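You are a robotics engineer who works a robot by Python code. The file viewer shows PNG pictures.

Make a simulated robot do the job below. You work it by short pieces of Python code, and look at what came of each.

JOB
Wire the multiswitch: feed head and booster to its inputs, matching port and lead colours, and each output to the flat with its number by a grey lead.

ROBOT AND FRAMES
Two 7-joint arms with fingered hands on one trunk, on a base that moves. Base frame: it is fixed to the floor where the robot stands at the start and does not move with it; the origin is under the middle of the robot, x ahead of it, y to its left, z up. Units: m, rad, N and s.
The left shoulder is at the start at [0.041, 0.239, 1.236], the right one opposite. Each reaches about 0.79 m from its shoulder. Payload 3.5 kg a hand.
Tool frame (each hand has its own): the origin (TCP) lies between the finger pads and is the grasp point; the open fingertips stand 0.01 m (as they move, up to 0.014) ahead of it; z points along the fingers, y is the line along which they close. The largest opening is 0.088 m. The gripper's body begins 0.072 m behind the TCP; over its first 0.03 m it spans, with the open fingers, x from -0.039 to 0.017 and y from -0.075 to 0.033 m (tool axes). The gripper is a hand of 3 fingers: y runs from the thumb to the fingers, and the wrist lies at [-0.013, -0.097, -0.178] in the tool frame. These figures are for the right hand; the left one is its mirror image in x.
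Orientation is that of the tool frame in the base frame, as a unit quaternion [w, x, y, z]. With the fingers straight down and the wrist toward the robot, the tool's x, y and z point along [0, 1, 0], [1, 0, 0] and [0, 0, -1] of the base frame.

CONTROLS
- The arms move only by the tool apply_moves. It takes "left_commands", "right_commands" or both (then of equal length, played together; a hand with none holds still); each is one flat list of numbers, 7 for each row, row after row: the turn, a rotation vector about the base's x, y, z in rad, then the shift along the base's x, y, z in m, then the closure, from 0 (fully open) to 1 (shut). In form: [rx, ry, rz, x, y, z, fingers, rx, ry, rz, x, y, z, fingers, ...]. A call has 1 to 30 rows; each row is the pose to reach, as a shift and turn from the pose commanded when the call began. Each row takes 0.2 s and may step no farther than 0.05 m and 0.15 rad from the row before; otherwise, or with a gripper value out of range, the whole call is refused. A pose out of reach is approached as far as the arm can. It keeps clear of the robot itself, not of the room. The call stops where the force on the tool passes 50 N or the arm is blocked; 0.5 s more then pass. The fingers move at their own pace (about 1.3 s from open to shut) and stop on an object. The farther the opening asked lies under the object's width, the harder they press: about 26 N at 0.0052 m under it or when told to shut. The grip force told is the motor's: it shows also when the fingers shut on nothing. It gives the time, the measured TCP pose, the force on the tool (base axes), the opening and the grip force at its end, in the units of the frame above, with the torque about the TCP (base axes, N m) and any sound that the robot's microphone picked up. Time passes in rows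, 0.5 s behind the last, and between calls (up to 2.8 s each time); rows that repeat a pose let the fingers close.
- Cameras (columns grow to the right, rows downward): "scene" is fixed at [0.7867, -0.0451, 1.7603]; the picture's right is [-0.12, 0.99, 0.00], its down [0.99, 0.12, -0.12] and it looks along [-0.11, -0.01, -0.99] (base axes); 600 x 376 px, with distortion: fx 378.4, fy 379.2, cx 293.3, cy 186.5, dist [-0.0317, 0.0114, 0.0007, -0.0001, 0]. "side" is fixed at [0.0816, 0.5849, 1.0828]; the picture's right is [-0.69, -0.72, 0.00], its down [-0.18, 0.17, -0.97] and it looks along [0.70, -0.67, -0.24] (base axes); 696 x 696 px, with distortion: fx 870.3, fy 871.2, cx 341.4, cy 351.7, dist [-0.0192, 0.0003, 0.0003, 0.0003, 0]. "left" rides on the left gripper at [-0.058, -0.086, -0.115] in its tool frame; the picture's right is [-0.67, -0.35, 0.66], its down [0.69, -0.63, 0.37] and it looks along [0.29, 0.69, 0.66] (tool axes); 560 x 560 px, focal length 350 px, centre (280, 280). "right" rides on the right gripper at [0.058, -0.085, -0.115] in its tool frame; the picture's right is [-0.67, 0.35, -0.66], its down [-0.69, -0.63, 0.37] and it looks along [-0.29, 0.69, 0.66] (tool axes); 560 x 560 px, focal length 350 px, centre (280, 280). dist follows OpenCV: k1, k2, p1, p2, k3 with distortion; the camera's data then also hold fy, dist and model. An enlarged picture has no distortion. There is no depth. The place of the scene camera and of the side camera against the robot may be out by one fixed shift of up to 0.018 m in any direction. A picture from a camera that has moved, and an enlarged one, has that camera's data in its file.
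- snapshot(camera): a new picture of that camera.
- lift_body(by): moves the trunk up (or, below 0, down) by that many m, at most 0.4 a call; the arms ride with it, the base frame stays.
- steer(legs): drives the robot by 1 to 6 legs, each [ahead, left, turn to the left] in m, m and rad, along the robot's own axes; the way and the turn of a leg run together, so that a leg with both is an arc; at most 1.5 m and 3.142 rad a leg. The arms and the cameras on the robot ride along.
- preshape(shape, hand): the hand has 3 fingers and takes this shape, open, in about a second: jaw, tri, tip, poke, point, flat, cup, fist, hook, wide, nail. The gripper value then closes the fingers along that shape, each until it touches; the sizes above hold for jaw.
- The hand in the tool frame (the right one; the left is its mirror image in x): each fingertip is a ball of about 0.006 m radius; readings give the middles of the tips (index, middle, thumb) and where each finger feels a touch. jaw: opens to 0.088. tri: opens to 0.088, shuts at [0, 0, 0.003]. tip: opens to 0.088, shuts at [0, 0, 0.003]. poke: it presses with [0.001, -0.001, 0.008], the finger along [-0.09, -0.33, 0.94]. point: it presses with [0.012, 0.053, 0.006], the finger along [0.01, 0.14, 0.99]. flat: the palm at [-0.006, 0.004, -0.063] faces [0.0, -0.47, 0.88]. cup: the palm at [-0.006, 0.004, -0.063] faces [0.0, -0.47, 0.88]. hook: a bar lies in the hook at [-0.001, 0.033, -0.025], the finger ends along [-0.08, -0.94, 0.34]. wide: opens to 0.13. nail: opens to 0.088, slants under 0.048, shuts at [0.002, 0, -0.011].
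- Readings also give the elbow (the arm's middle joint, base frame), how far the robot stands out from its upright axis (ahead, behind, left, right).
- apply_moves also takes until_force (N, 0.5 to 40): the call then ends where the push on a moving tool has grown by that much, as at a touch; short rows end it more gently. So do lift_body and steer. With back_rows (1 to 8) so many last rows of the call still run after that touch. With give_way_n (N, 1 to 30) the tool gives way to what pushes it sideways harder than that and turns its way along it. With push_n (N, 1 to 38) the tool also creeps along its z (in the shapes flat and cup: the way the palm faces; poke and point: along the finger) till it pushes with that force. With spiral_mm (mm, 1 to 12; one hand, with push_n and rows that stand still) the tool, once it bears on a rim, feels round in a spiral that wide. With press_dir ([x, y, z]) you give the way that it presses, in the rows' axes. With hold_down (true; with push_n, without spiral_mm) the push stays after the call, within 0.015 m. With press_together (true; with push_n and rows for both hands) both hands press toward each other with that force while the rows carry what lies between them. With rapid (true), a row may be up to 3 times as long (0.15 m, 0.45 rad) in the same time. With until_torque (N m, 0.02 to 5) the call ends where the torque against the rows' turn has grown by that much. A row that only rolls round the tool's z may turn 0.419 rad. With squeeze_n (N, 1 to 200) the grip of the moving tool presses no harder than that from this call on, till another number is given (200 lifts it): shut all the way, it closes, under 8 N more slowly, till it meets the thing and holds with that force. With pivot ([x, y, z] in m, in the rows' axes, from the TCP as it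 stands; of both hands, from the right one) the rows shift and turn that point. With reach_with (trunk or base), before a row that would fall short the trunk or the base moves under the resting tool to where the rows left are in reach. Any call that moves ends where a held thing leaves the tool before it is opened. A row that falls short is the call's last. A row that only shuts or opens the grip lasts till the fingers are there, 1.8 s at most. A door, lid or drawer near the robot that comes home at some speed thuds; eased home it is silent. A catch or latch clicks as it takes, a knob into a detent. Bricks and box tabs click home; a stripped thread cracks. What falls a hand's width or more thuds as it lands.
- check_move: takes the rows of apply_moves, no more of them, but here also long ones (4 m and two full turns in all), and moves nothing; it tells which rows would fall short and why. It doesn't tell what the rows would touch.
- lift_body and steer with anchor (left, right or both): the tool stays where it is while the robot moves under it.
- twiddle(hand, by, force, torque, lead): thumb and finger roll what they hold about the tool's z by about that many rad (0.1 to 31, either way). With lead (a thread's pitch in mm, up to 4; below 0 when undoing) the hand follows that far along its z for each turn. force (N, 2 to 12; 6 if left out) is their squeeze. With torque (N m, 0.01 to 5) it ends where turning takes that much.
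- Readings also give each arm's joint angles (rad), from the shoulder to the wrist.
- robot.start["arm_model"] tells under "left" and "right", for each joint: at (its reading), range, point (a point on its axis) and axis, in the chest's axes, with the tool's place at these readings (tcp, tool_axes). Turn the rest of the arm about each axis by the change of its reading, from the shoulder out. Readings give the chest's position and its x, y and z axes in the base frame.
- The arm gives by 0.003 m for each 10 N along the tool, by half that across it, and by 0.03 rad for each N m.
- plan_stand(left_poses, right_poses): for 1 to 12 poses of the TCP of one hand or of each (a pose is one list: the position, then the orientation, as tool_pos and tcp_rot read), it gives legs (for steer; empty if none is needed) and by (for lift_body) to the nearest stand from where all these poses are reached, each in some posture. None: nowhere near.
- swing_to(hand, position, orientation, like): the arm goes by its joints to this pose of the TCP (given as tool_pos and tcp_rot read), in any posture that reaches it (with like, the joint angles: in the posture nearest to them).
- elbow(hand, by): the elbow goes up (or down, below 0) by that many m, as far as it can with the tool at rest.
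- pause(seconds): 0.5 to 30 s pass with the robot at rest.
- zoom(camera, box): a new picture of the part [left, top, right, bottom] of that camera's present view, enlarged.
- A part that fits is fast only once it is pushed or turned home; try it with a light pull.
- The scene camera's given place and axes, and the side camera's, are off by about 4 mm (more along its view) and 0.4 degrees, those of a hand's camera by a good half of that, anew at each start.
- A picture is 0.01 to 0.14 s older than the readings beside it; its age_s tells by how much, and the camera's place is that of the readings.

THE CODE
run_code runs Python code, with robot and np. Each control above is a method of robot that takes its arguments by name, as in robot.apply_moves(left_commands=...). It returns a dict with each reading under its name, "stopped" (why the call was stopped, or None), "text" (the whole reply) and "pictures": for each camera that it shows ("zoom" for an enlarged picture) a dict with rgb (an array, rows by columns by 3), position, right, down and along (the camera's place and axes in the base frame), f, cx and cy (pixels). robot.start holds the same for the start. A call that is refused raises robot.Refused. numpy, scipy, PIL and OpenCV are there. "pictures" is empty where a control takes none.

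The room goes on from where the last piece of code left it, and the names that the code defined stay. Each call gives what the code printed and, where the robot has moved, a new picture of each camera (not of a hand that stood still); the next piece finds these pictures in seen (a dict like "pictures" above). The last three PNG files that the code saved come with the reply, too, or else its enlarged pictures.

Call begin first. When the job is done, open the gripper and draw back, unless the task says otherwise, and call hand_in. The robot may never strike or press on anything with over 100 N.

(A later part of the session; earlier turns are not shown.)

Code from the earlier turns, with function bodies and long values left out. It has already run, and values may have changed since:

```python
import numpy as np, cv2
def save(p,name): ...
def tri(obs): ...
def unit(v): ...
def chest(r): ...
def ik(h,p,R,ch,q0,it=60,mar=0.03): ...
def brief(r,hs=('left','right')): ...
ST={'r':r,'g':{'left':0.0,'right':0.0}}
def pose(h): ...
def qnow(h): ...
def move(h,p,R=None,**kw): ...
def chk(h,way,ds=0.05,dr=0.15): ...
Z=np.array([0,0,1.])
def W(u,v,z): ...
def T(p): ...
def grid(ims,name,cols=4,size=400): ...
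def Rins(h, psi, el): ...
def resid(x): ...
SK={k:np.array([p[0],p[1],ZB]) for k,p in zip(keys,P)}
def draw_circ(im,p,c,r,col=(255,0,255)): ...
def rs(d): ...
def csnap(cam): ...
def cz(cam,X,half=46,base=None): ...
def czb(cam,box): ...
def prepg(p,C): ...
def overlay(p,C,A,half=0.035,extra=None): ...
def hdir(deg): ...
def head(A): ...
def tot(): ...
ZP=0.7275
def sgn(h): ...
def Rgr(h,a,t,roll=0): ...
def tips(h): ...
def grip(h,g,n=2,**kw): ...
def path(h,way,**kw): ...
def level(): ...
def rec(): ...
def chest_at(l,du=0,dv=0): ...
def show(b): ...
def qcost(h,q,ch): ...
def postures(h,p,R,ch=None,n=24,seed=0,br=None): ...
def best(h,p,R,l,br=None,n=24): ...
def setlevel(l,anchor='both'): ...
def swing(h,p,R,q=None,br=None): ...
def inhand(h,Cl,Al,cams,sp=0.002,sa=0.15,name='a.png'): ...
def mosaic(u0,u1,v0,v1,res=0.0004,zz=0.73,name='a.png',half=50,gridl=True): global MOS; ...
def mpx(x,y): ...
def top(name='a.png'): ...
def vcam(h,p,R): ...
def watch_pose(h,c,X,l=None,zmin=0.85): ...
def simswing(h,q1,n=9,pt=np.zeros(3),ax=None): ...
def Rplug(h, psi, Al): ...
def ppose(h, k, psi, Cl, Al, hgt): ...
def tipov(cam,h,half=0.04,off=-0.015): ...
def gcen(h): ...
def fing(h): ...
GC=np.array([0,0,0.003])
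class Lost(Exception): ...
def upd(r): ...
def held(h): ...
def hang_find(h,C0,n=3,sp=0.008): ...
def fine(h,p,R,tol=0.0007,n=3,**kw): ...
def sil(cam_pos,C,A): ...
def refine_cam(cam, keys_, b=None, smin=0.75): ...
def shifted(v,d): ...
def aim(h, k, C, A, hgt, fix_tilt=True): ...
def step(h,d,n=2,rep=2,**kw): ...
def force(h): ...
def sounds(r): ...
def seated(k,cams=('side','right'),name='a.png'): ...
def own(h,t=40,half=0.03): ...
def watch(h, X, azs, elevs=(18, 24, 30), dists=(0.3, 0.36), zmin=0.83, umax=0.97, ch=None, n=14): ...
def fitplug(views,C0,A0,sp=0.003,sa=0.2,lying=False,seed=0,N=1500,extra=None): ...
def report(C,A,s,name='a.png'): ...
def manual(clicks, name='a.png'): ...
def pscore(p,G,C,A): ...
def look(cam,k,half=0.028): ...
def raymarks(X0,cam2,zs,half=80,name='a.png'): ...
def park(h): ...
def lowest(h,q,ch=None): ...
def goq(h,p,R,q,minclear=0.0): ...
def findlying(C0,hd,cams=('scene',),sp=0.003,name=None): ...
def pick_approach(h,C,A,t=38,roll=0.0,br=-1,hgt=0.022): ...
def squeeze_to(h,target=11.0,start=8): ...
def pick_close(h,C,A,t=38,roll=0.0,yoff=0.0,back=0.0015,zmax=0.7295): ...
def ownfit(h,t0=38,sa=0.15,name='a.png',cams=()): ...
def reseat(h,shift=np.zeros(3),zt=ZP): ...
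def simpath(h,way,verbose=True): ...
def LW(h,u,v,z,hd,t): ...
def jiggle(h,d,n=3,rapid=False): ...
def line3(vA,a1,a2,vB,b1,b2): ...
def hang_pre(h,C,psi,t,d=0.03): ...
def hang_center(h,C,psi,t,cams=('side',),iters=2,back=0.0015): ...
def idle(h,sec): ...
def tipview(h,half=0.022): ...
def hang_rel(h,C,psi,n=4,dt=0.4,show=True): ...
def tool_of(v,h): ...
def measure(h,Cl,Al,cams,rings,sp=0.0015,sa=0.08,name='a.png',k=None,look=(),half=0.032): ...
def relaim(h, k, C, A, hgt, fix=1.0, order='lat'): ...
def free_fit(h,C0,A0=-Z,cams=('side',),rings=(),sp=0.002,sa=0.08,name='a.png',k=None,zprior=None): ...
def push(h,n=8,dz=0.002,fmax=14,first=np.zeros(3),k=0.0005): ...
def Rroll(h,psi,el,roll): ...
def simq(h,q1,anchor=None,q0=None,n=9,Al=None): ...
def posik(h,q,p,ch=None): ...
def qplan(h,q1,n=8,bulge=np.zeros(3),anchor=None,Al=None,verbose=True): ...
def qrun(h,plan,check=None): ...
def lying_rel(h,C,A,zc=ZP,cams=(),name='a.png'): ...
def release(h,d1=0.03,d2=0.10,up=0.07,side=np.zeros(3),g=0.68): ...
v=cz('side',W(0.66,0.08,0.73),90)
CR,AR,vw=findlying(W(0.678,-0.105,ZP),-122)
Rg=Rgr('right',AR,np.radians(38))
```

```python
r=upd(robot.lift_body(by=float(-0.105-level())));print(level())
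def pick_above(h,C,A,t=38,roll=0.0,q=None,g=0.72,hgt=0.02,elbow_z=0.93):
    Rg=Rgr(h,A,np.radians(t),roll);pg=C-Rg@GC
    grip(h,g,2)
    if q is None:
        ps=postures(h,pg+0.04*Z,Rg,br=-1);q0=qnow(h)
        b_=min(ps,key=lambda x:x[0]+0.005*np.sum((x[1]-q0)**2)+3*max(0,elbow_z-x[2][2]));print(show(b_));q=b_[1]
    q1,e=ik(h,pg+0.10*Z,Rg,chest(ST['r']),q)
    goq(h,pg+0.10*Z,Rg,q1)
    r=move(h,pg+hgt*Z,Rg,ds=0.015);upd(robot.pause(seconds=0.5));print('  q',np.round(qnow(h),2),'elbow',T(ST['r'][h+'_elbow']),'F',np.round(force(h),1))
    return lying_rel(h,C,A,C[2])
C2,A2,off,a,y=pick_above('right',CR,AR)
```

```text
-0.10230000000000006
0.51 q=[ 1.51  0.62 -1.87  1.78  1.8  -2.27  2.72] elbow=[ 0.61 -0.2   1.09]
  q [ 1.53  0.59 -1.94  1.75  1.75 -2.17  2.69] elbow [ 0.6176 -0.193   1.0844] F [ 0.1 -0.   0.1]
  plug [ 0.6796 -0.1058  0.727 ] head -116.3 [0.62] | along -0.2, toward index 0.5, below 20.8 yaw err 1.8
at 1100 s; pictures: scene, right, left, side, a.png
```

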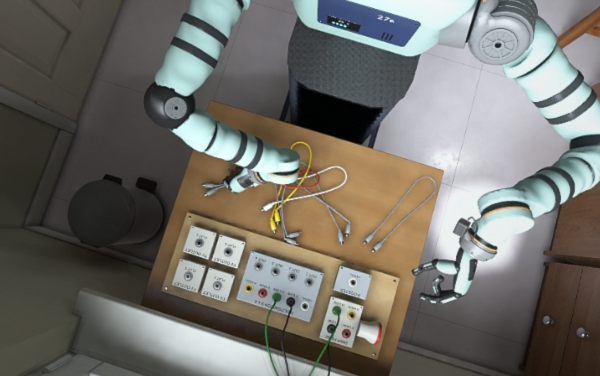

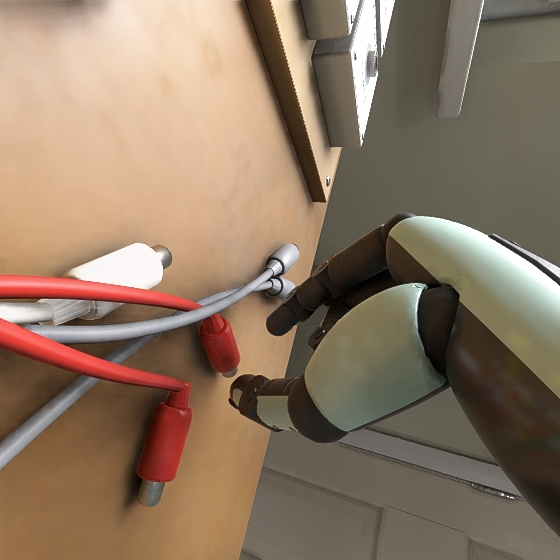

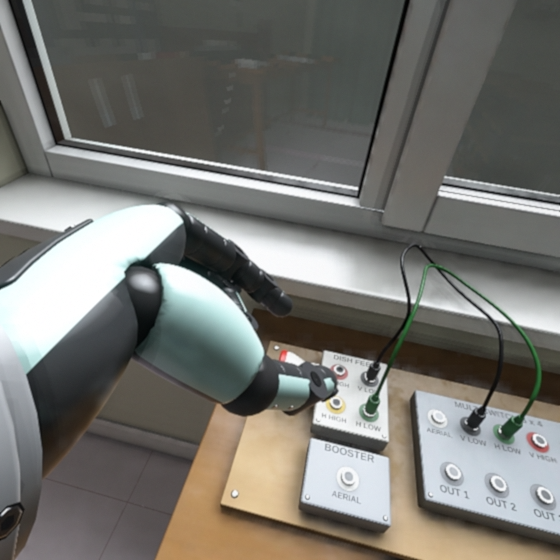

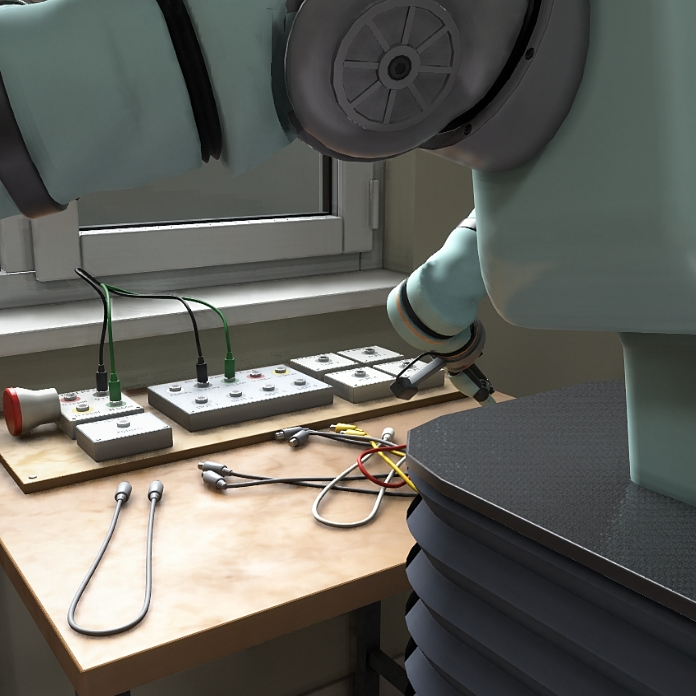

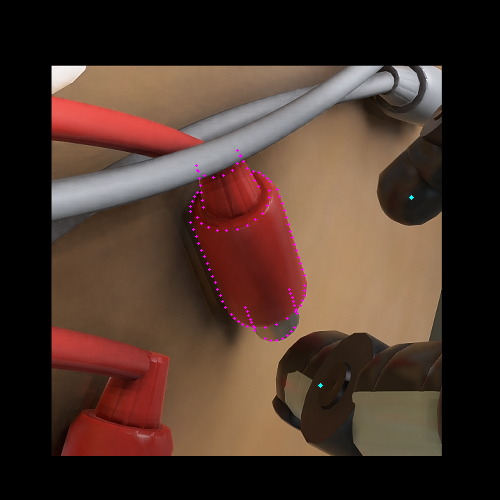

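```python
def pick_down(h,C,A,off,a,y,back=0.0012,yoff=0.0,g2=0.78,cams=()):
    step(h,(off@a-back)*a+(off@y-yoff)*y+(off[2]+0.012)*Z,n=3)
    cmd=[]
    for i in range(1,11): cmd+=[0,0,0,0,0,float(-0.017*i/10),ST['g'][h]]
    r=upd(robot.apply_moves(**{h+'_commands':cmd},until_force=2.5));print('  down:',(r['stopped'] or '')[:30],r.get(h+'_touch'),np.round(force(h),1))
    upd(robot.pause(seconds=0.5))
    return lying_rel(h,C,A,C[2],cams=cams,name='b.png')
def pick_shut(h,t=38,f=16,cams=()):
    r=grip(h,1.0,6,squeeze_n=7,push_n=2,press_dir=[0,0,-1]);fing(h);held(h)
    step(h,0.007*Z,n=3);held(h)
    r=grip(h,1.0,4,squeeze_n=f);fing(h);held(h)
    return ownfit(h,t,cams=cams)
C2,A2,off,a,y=pick_down('right',C2,A2,off,a,y)
if abs(off[2])<0.0018 and abs(off@y)<0.003 and -0.002<off@a<0.004: Cl,Al,C,A=pick_shut('right')
```

```text
down: stopped in row 9 (right hand): [[0.0036, 0.0202, 0.0101], None, None] [-0.3 -0.8  1. ]
  plug [ 0.6793 -0.1038  0.7274] head -115.7 [0.5] | along -0.5, toward index 1.4, below -0.8 yaw err 2.4
  t 1106.4 w 0.0063 f 7.5 tips [[0.0006, 0.0089, 0.0035], [-0.0006, -0.0136, 0.0011]] touch [[0.0011, 0.0066, 0.0049], None, [0.0, -0.0073, 0.0032]] F [0.97, -0.85, 2.76]
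  t 1108.4 w 0.0053 f 7.2 tips [[0.0012, 0.0079, 0.0039], [0.0001, -0.0136, 0.0033]] touch [[0.0005, 0.0044, 0.0043], None, [-0.0005, -0.0094, 0.0031]] F [0.23, 0.06, -0.08]
  Cl [-0.0006 -0.0014  0.0045] Al [-0.7952 -0.0195  0.606 ] tilt 37.3 axis [-0.4871 -0.8733  0.0115] [0.7]
  rel. to GC: outward 0.8 mm, toward pin 1.4 mm
at 1108 s; pictures: scene, right, side, b.png, a.png
```

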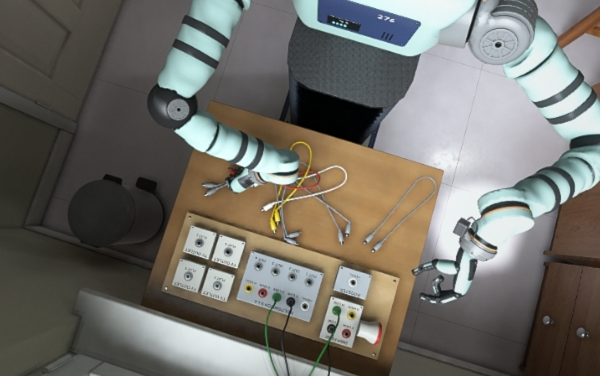

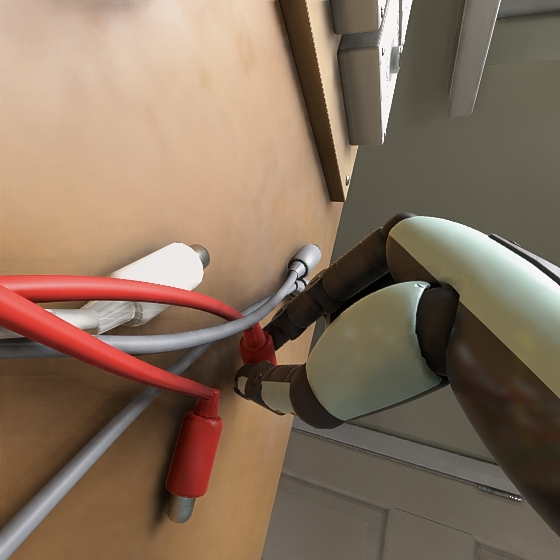

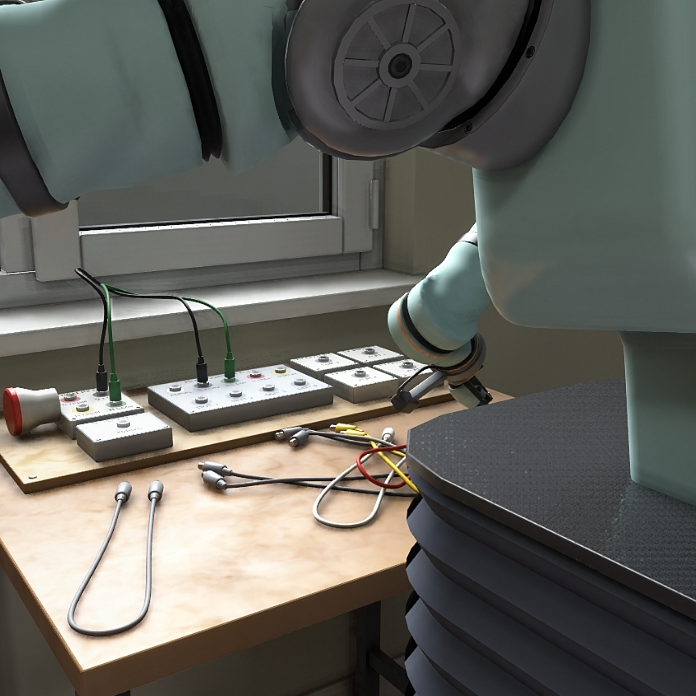

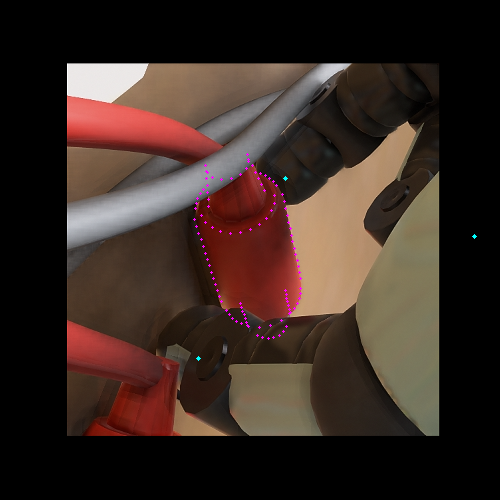

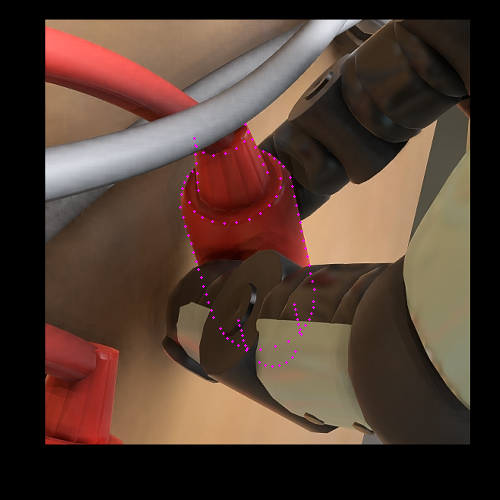

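```python
ClB,AlB=Cl.copy(),Al.copy()
way=[LW('right',0.66,-0.145,0.745,-113,40),LW('right',0.66,-0.17,0.80,-100,55),LW('right',0.67,-0.16,0.90,-85,80),LW('right',0.70,-0.11,1.0,-60,105),LW('right',0.74,-0.05,1.1,-35,120),LW('right',0.77,0.0,1.2,-15,125),LW('right',0.78,0.04,1.33,0,125)]
simpath('right',way);print(chk('right',way)['text'][:300])
r=path('right',way[:3],ds=0.01,dr=0.06,until_force=None) if False else path('right',way[:3],ds=0.01,dr=0.06);fing('right');held('right')
Cl,Al,C,A=ownfit('right',37)
```

```text
[ 0.66 -0.14  0.74] [ 1.48  0.7  -1.99  1.88  1.61 -2.17  2.68] err 0.0 clear -0.012 elbow [ 0.61 -0.22  1.08]
   [ 0.66 -0.17  0.8 ] [ 1.62  0.7  -2.12  2.02  1.73 -2.38  2.64] err 0.0 clear 0.043 elbow [ 0.62 -0.21  1.12]
   [ 0.67 -0.16  0.9 ] [ 1.95  0.45 -2.38  2.14  2.08 -2.63  2.73] err 0.0 clear 0.094 elbow [ 0.63 -0.12  1.19]
   [ 0.7  -0.11  1.  ] [ 2.18  0.26 -2.54  2.29  2.42 -2.83  2.97] err 0.0162 clear 0.14 elbow [ 0.61 -0.05  1.24]
   [ 0.74 -0.05  1.1 ] [ 2.01  0.84 -2.25  2.38  0.8  -2.83  1.66] err 0.0 clear 0.226 elbow [ 0.6  -0.22  1.24]
   [ 0.77 -0.    1.2 ] [ 2.49  0.84 -2.53  2.33  0.21 -2.09  1.49] err 0.0 clear 0.313 elbow [ 0.54 -0.19  1.35]
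   [0.78 0.04 1.33] [ 2.81  0.99 -2.53  2.17 -0.22 -1.39  1.46] err 0.0 clear 0.443 elbow [ 0.46 -0.22  1.4 ]
right hand would fall short: row 4, 5, 6, 7 (row 4: joint 3, 6 at its end (1 is at the shoulder); short by 0.017 m and 0.087 rad; another posture of the arm reaches the last pose; with reach_with the robot looks for a place from which the rows are in reach)
right fingertips at the last pose, as now 
  t 1113.3 w 0.0052 f 7.1 tips [[0.0018, 0.0072, 0.0035], [0.0001, -0.0136, 0.0033]] touch [[0.0011, 0.0047, 0.0043], None, [-0.0003, -0.0096, 0.0033]] F [-0.3, 0.2, -0.6]
  Cl [-0.0002 -0.0014  0.0042] Al [-0.8123 -0.0039  0.5832] tilt 35.7 axis [ 0.0521 -0.7137  0.6985] [0.81]
  rel. to GC: outward 0.8 mm, toward pin 0.9 mm
at 1114 s; pictures: scene, right, side, a.png
```

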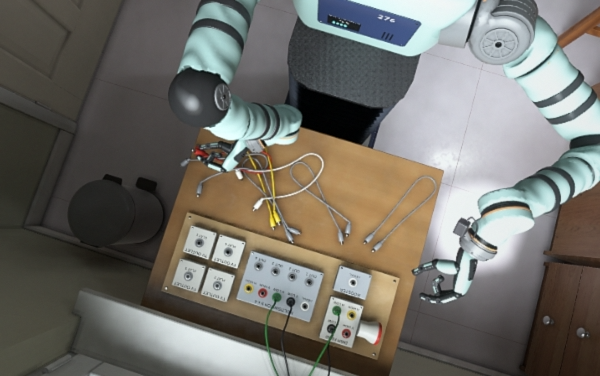

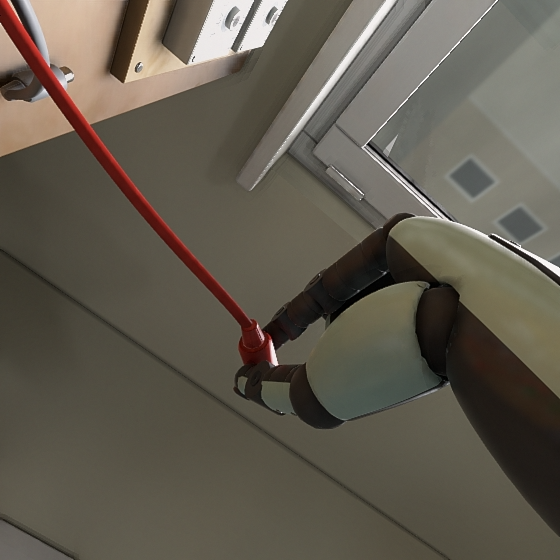

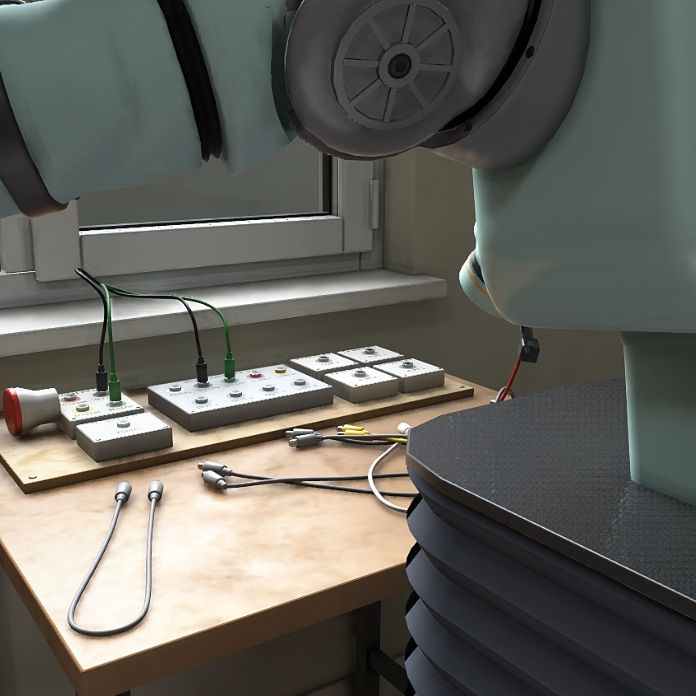

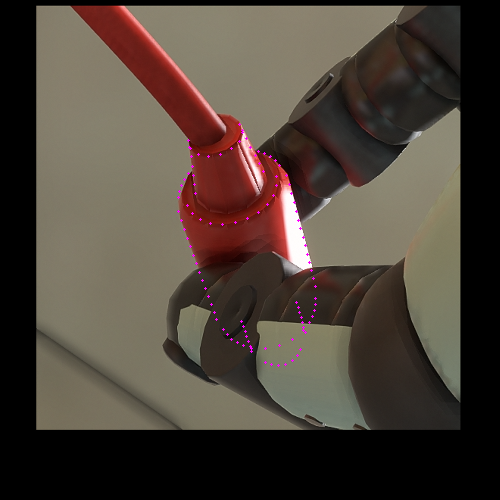

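```python
v=cz('scene',W(0.65,-0.08,0.75),100);save(v,'a.png')
print(np.round(qnow('right'),2))
way=[LW('right',0.70,-0.12,0.93,-55,80),LW('right',0.73,-0.07,1.0,-25,95),LW('right',0.75,-0.02,1.1,-10,115),LW('right',0.77,0.02,1.2,0,122),LW('right',0.78,0.04,1.33,0,125)]
simpath('right',way);print(chk('right',way)['text'][:300])
```

```text
[ 2.01  0.4  -2.43  2.14  2.02 -2.48  2.66]
   [ 0.7  -0.12  0.93] [ 2.03  0.54 -2.46  2.37  1.5  -2.62  2.54] err 0.0001 clear 0.124 elbow [ 0.62 -0.14  1.22]
   [ 0.73 -0.07  1.  ] [ 2.06  0.78 -2.54  2.45  0.53 -2.41  1.87] err 0.0002 clear 0.164 elbow [ 0.6  -0.21  1.24]
   [ 0.75 -0.02  1.1 ] [ 2.21  0.89 -2.54  2.39  0.02 -2.15  1.53] err 0.0 clear 0.232 elbow [ 0.57 -0.23  1.29]
   [0.77 0.02 1.2 ] [ 2.47  0.95 -2.54  2.29 -0.23 -1.77  1.48] err 0.0001 clear 0.321 elbow [ 0.53 -0.23  1.35]
   [0.78 0.04 1.33] [ 2.81  0.99 -2.54  2.17 -0.22 -1.39  1.47] err 0.0 clear 0.443 elbow [ 0.46 -0.22  1.4 ]
every row is in reach
right fingertips at the last pose, as now bent (base frame): [[0.779, -0.095, 1.332], [0.73, -0.096, 1.308], [0.774, -0.115, 1.331]]
at 1115 s; pictures: scene, side, a.png
```

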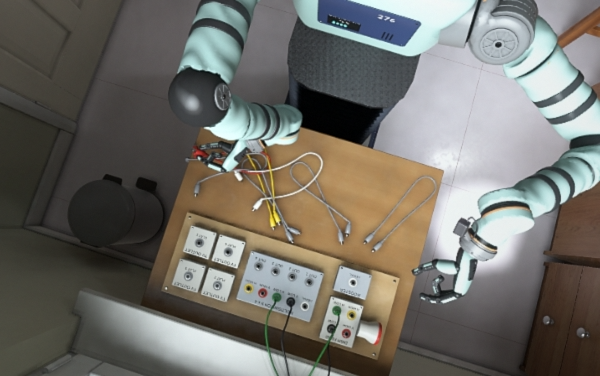

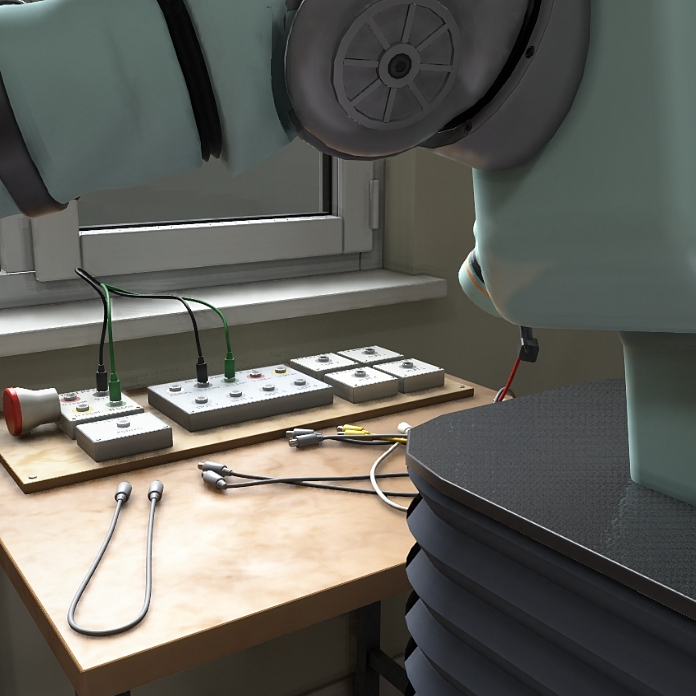

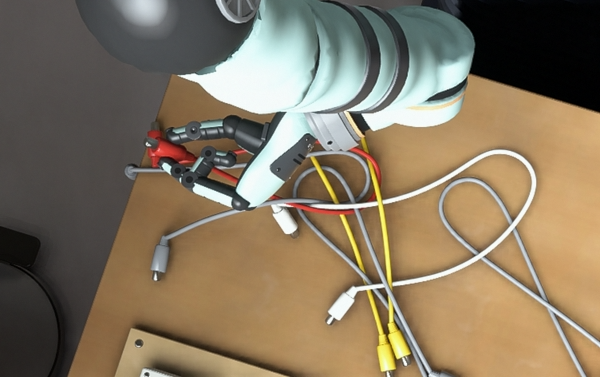

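```python
r=path('right',way[:3],ds=0.01,dr=0.06);fing('right');held('right')
Cl,Al,C,A=ownfit('right',37,name='b.png')
v=cz('scene',W(0.65,-0.05,0.75),110);save(v,'a.png')
```

```text
t 1122.0 w 0.0047 f 16.2 tips [[0.0011, 0.0073, 0.003], [0.0001, -0.0119, 0.0019]] touch [[0.001, 0.0049, 0.0042], None, [0.0008, -0.0086, 0.0026]] F [-0.8, -0.5, -1.2]
  Cl [ 0.0003 -0.0017  0.0033] Al [-0.853   0.046   0.5198] tilt 31.4 axis [0.121  0.0227 0.9924] [0.75]
  rel. to GC: outward 0.4 mm, toward pin -0.2 mm
at 1123 s; pictures: scene, right, side, b.png, a.png
```

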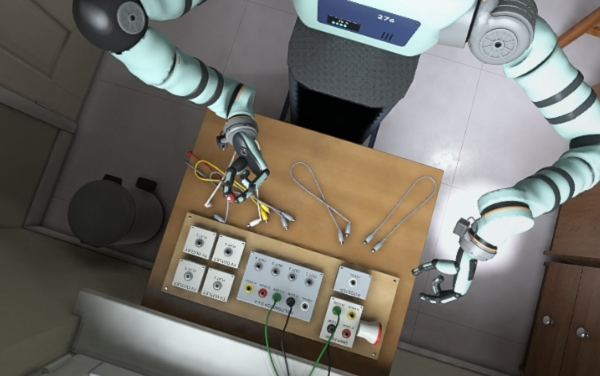

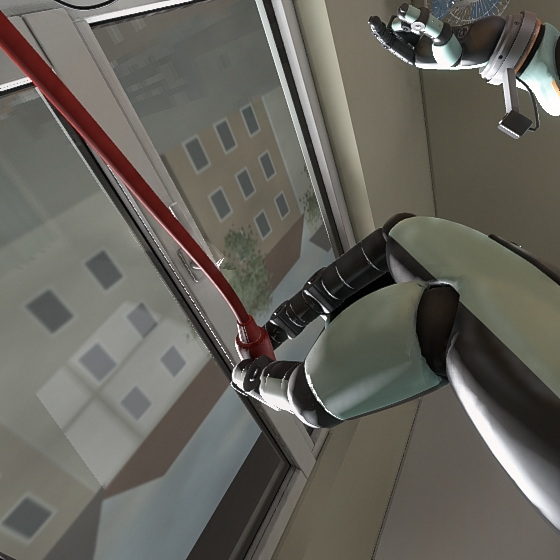

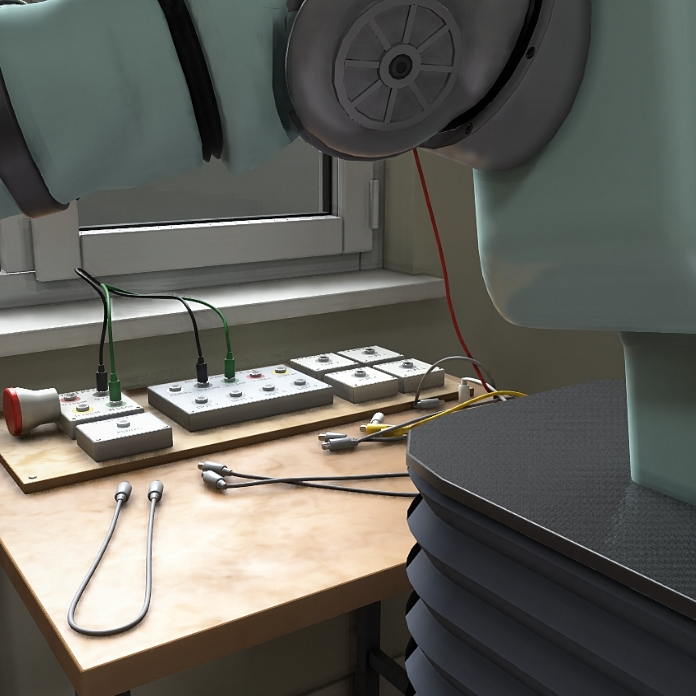

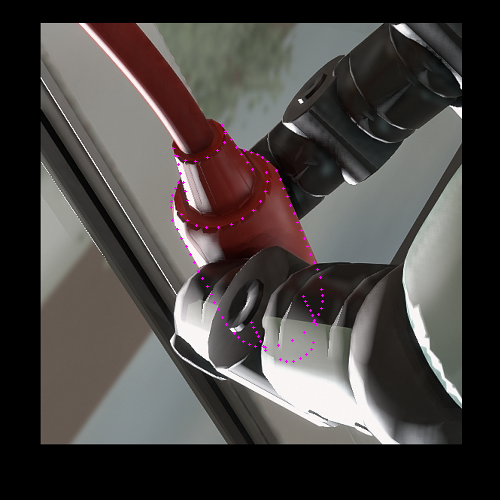

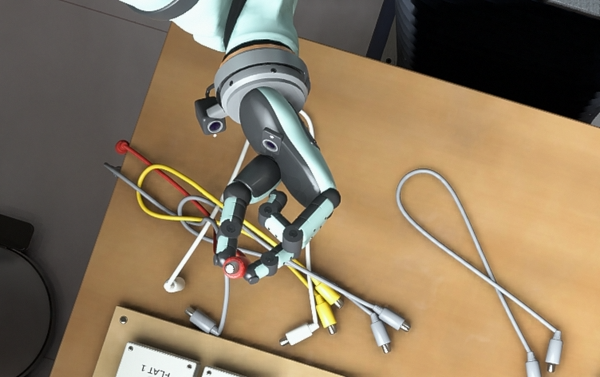

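```python
r=path('right',[LW('right',0.76,0.04,1.16,0,121),LW('right',0.77,0.09,1.21,5,121)],ds=0.008,dr=0.06);fing('right');held('right')
Cl,Al,C,A=ownfit('right',32,name='b.png')
v=cz('scene',W(0.68,-0.05,0.75),110);save(v,'a.png')
```

```text
off by 0.0045 0.007
  t 1130.7 w 0.0059 f 7.7 tips [[0.0009, 0.0073, 0.0039], [0.0014, -0.0135, 0.0025]] touch [[0.0009, 0.0047, 0.0039], None, [0.0011, -0.0089, 0.0027]] F [0.4, 0.8, 0.2]
  Cl [ 0.001  -0.0014  0.004 ] Al [-0.8371 -0.0182  0.5468] tilt 33.2 axis [ 0.0422 -0.0161  0.999 ] [0.8]
  rel. to GC: outward 1.4 mm, toward pin -0.2 mm
at 1132 s; pictures: scene, right, side, b.png, a.png
```

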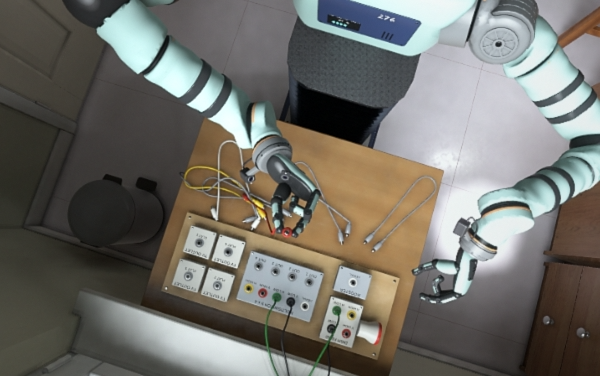

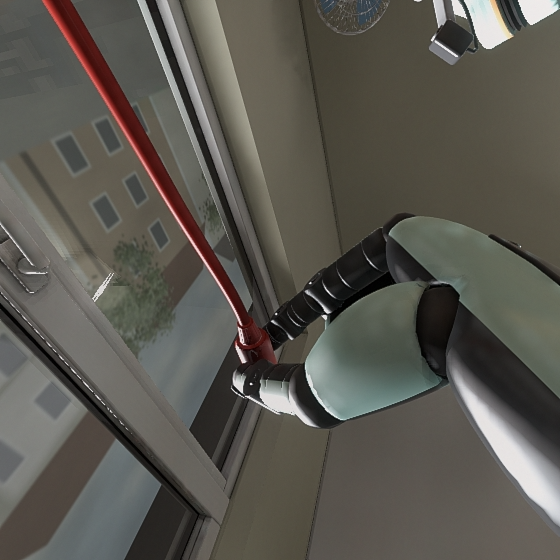

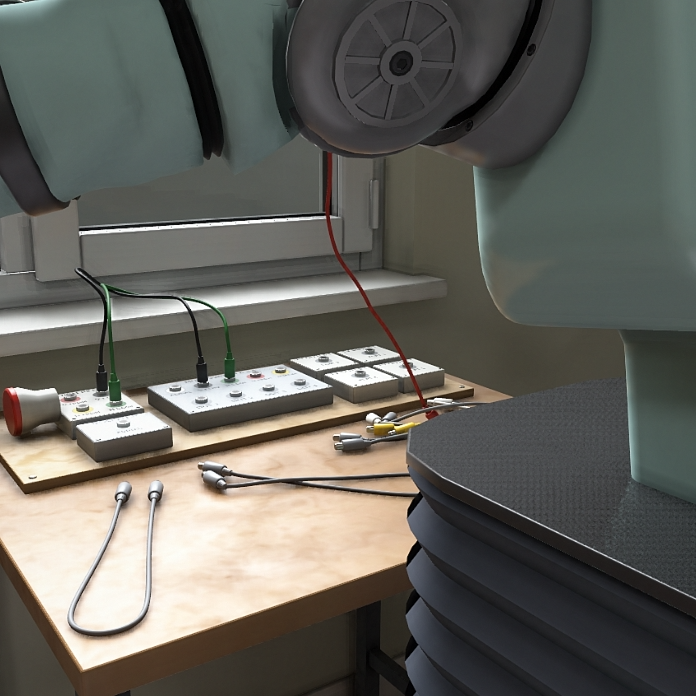

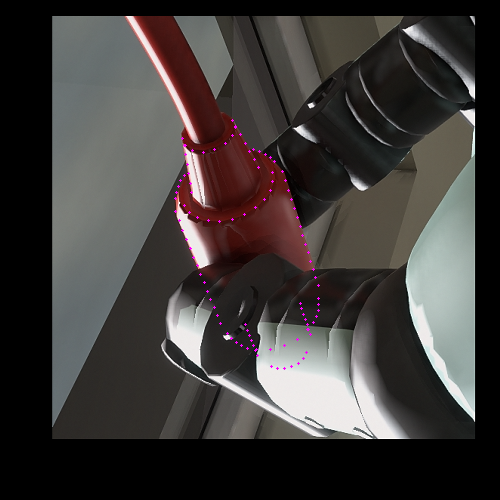

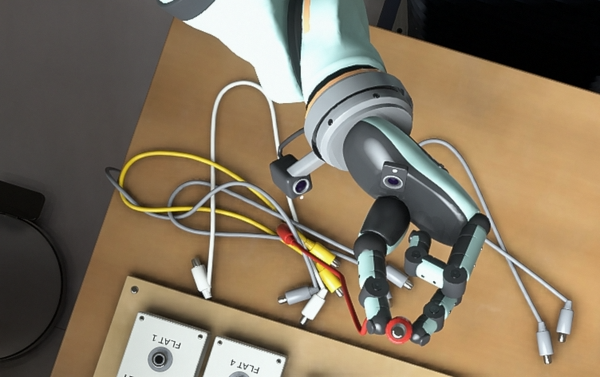

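```python
r=grip('right',1.0,2,squeeze_n=13);fing('right')
r=path('right',[LW('right',0.775,0.07,1.27,5,123),LW('right',0.785,0.10,1.33,8,123),LW('right',0.80,0.18,1.338,10,123)],ds=0.005,dr=0.06);fing('right');held('right');brief(r,('right',))
r=upd(robot.elbow(hand='right',by=-0.15));fing('right');brief(r,('right',))
r=move('left',W(0.735,0.255,0.87),Rins('left',-0.8,np.radians(55)));brief(r,('left',));print(T(r['left_elbow']))
idle('right',8)
```

```text
t 1135.1 w 0.006 f 6.4 tips [[0.0014, 0.0085, 0.0038], [0.0, -0.0132, 0.0018]] touch [[-0.0002, 0.0043, 0.0046], None, [0.0003, -0.0091, 0.0029]] F [-0.21, 0.33, -0.07]
  t 1145.2 w 0.0062 f 6.0 tips [[0.0014, 0.0085, 0.0038], [0.0001, -0.0138, 0.0023]] touch [[0.0007, 0.0036, 0.0041], None, [-0.0001, -0.0091, 0.0025]] F [0.2, 0.1, 0.0]
stopped: None | base [0.259, 0.0597, -0.177] chest [0.283, 0.06, 1.1286] out [0.586, 0.243, 0.583, 0.353]
  right [0.8179, 0.0331, 1.3403] [0.879, 0.004, 0.476, 0.001] F [0.2, 0.1, 0.0] w 0.0062 6.0 elbow [0.4925, -0.272, 1.3604] q [2.489, 0.819, -2.007, 1.88, -0.248, -1.108, 1.215]
  t 1146.7 w 0.0049 f 5.8 tips [[0.0023, 0.0074, 0.0039], [-0.0009, -0.0137, 0.0027]] touch [[0.0017, 0.0038, 0.004], None, [-0.0016, -0.009, 0.0027]] F [0.1, -0.1, -0.4]
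stopped: None | base [0.259, 0.0597, -0.177] chest [0.2824, 0.0593, 1.1272] out [0.585, 0.243, 0.583, 0.388]
  right [0.8158, 0.0337, 1.3395] [0.879, 0.003, 0.476, 0.0] F [0.1, -0.1, -0.4] w 0.0049 5.8 elbow [0.5543, -0.3264, 1.2153] q [1.833, 0.827, -1.162, 1.88, -0.169, -0.747, 0.293]
stopped: None | base [0.259, 0.0597, -0.177] chest [0.2827, 0.0581, 1.1297] out [0.569, 0.243, 0.48, 0.389]
  left [0.7686, 0.1173, 0.8706] [0.267, 0.45, 0.84, -0.142] F [-0.8, -0.3, 0.6] w 0.0312 0.1 elbow [0.5492, 0.4219, 0.923] q [0.614, 0.724, -0.688, 2.26, 0.754, -2.0, 2.656]
[0.4643 0.5139 0.923 ]
at 1157 s; pictures: scene, right, left, side
```

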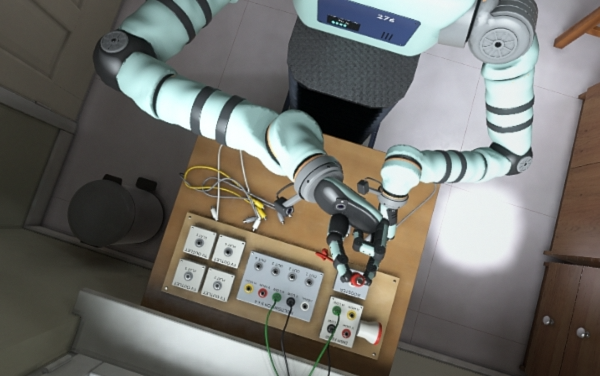

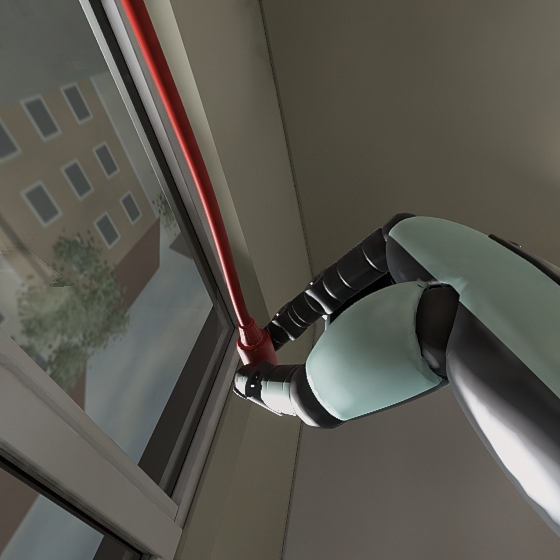

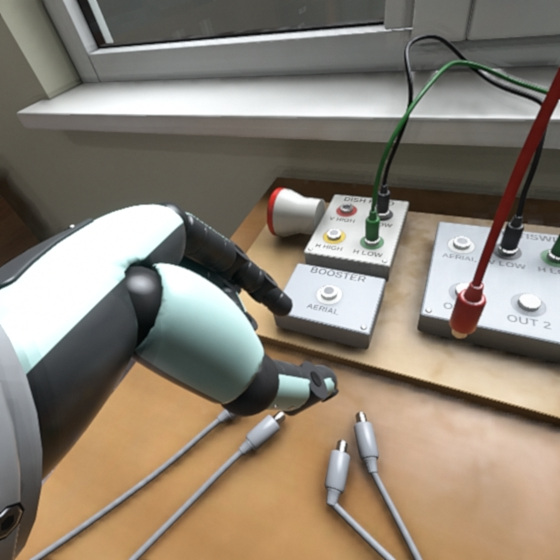

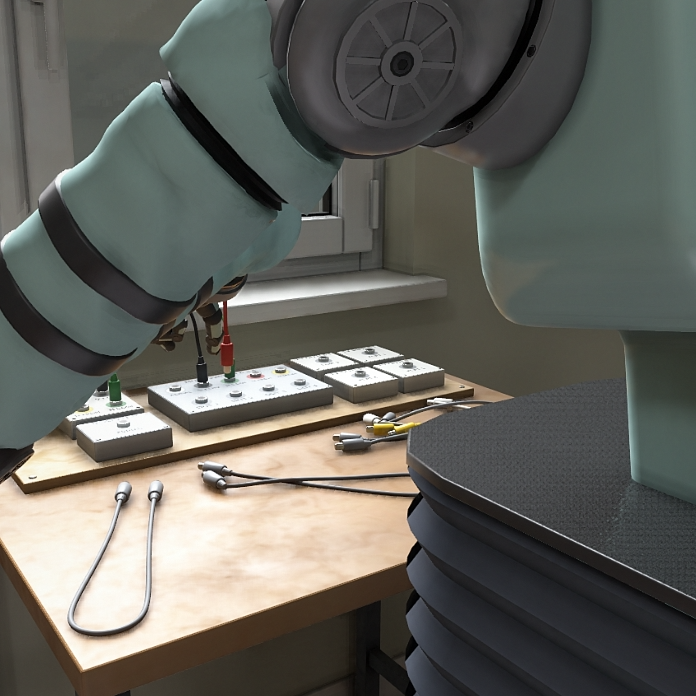

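```python
def other(h): return 'right' if h=='left' else 'left'
def hang_rel(h,C,n=4,dt=0.4,cams=(),sp=0.004,name='a.png'):
    vs=[];out=[];Cs=[]
    for i in range(n):
        vs.append([cz(h,C,64)]+[cz(c,C,58) for c in cams])
        if i<n-1: idle(other(h),dt)
    for i,vw in enumerate(vs):
        p,R=tool_of(vw[0],h);ex=None if cams else (lambda C_,A_:0.003*((C_[:,2]-C[2])/0.0007)**2)
        C2,A2,s=fitplug(vw,C,-Z,sp=sp,sa=0.04,N=1400,extra=ex,seed=i)
        dd=unit(R[:,2]*[1,1,0]);yy=unit(R[:,1]*[1,1,0]);off=C2-(p+R@GC);out.append([off@dd,off@yy,off[2]]);Cs.append(C2)
        print('  outward %.1f lateral %.1f up %.1f'%tuple(np.array(out[-1])*1000),s,T(C2),T(A2))
    if name: grid([overlay(v,C2,A2,0.035,p+np.array([[0,0.012,0.003],[0,0,0.003],[0,-0.012,0.003]])@R.T) for v in vw],name,len(vw),500)
    return np.array(out),np.array(Cs),np.array([dd,yy,Z])
l=csnap('left');s=csnap('side');C0,e=tri([(l,468,312),(s,227,355)]);print(T(C0),e)
o,Cs,B_=hang_rel('left',C0,4,cams=('side',),sp=0.006,name='b.png')
CA=Cs.mean(0);p1,Rg,pg=hang_pre('left',CA,-0.8,55,0.03)
r=path('left',[(p1,Rg),(pg,Rg)],ds=0.012)
idle('right',6)
o,Cs,B_=hang_rel('left',CA,4);print(o.mean(0)*1000,o.std(0)*1000)
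```

```text
[0.7993 0.1848 0.8356] [0.0003, 0.0003]
  outward 91.1 lateral -2.2 up -30.3 [0.69, 0.64] [0.7986 0.1869 0.8371] [ 0.0344  0.0013 -0.9994]
  outward 91.7 lateral -2.4 up -30.5 [0.69, 0.71] [0.7988 0.1863 0.8368] [-0.0079  0.0048 -1.    ]
  outward 92.0 lateral -2.6 up -30.5 [0.7, 0.71] [0.7989 0.1859 0.8368] [-0.0123  0.0069 -0.9999]
  outward 92.1 lateral -2.6 up -30.5 [0.71, 0.71] [0.799  0.1859 0.8368] [-0.012   0.0074 -0.9999]
  outward 1.4 lateral 0.4 up -3.5 [0.63] [0.7994 0.1855 0.8359] [ 0.0056 -0.005  -1.    ]
  outward 1.3 lateral 0.3 up -3.0 [0.64] [0.7992 0.1855 0.8364] [ 0.0073  0.0069 -0.9999]
  outward 1.3 lateral 0.2 up -2.9 [0.64] [0.7991 0.1855 0.8366] [ 0.0075  0.0086 -0.9999]
  outward 1.2 lateral 0.2 up -3.2 [0.63] [0.7992 0.1855 0.8362] [ 0.0032 -0.0003 -1.    ]
[ 1.2865  0.2601 -3.121 ] [0.0561 0.0795 0.2323]
at 1171 s; pictures: scene, left, side, b.png, a.png
```

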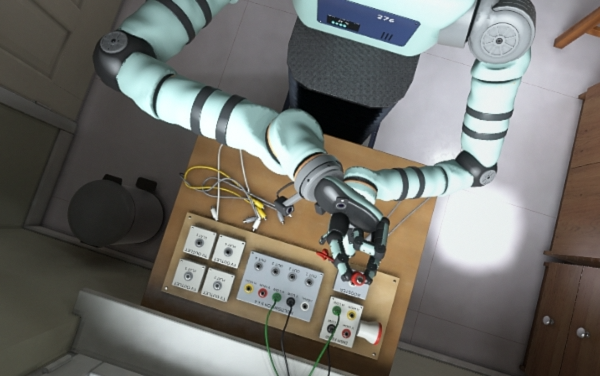

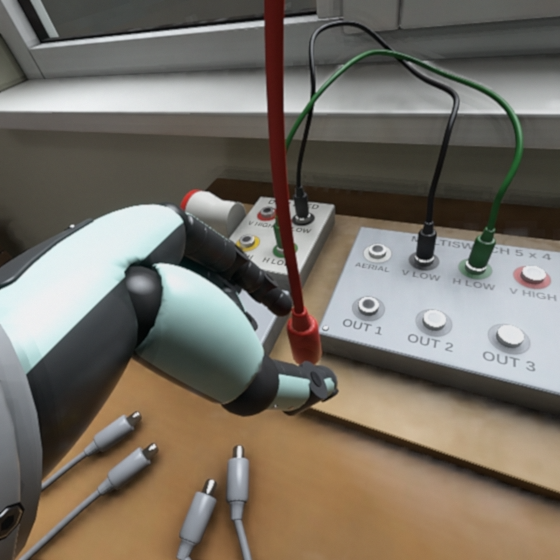

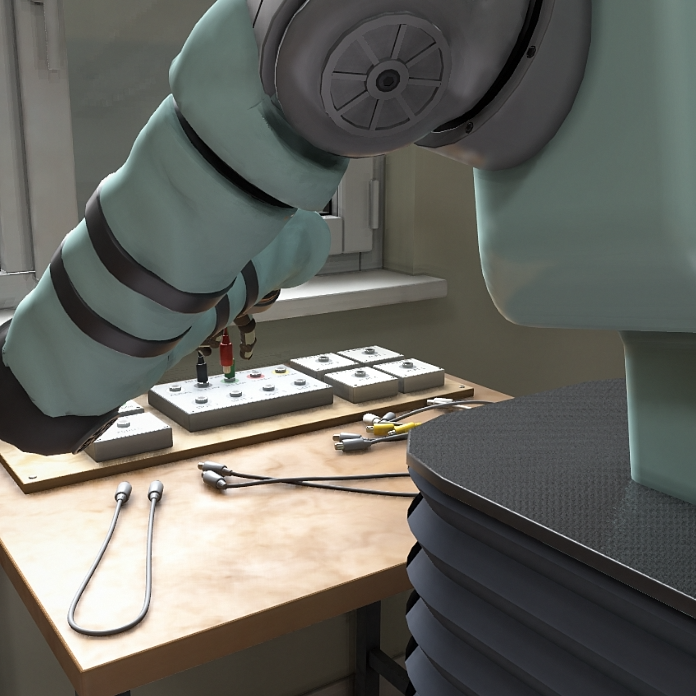

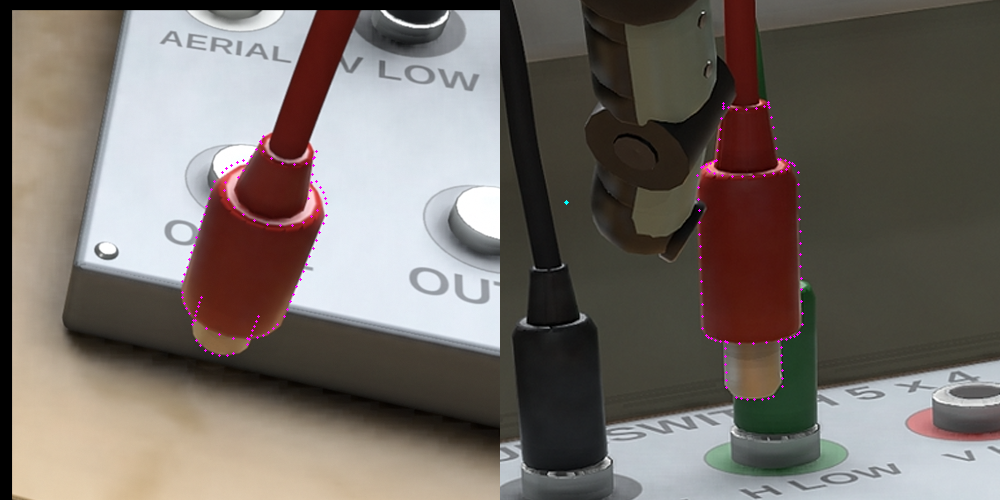

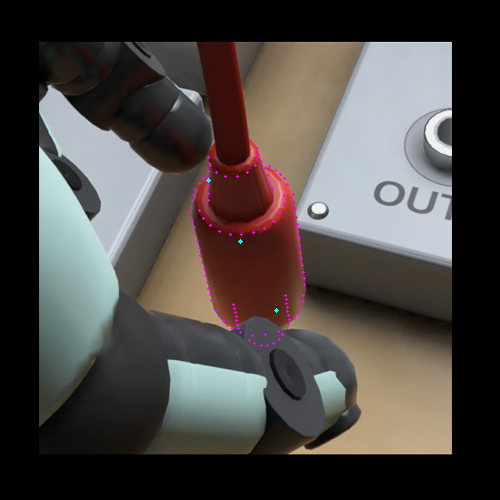

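```python
TGT=np.array([-0.00045,0.0002,-0.0018])
def hang_trim(h,C,o,B_,tol=0.00035,it=3):
    for i in range(it):
        e=o.mean(0)-TGT
        if abs(e[0])<tol and abs(e[1])<0.0012 and abs(e[2])<0.0012: break
        step(h,e@B_);idle(other(h),0.8)
        o,Cs,B_=hang_rel(h,C,2,sp=0.002)
    return o,B_
grip('left',0.72,2)
o,B_=hang_trim('left',CA,o,B_)
r=grip('left',1.0,6,squeeze_n=5);fing('left');held('left')
ClA,AlA,C,A=ownfit('left',55,sa=0.1,name='b.png')
```

```text
outward -0.8 lateral -1.0 up -0.7 [0.56] [0.7991 0.1859 0.836 ] [-0.0063 -0.0076 -1.    ]
  outward -0.8 lateral -1.0 up -0.7 [0.56] [0.7991 0.1859 0.8359] [-0.0051 -0.0088 -0.9999]
  t 1176.3 w 0.0066 f 5.3 tips [[-0.0003, 0.0102, 0.0039], [0.0001, -0.0118, 0.0029]] touch [[0.0002, 0.0062, 0.0036], None, [0.0002, -0.0071, 0.0031]] F [-0.12, 0.17, -0.05]
  Cl [ 0.0018 -0.0003  0.0035] Al [ 0.6353 -0.0553  0.7703] tilt 50.5 axis [-0.0939  0.0175 -0.9954] [0.83]
  rel. to GC: outward -1.1 mm, toward pin 1.6 mm
at 1176 s; pictures: scene, left, side, a.png, b.png
```

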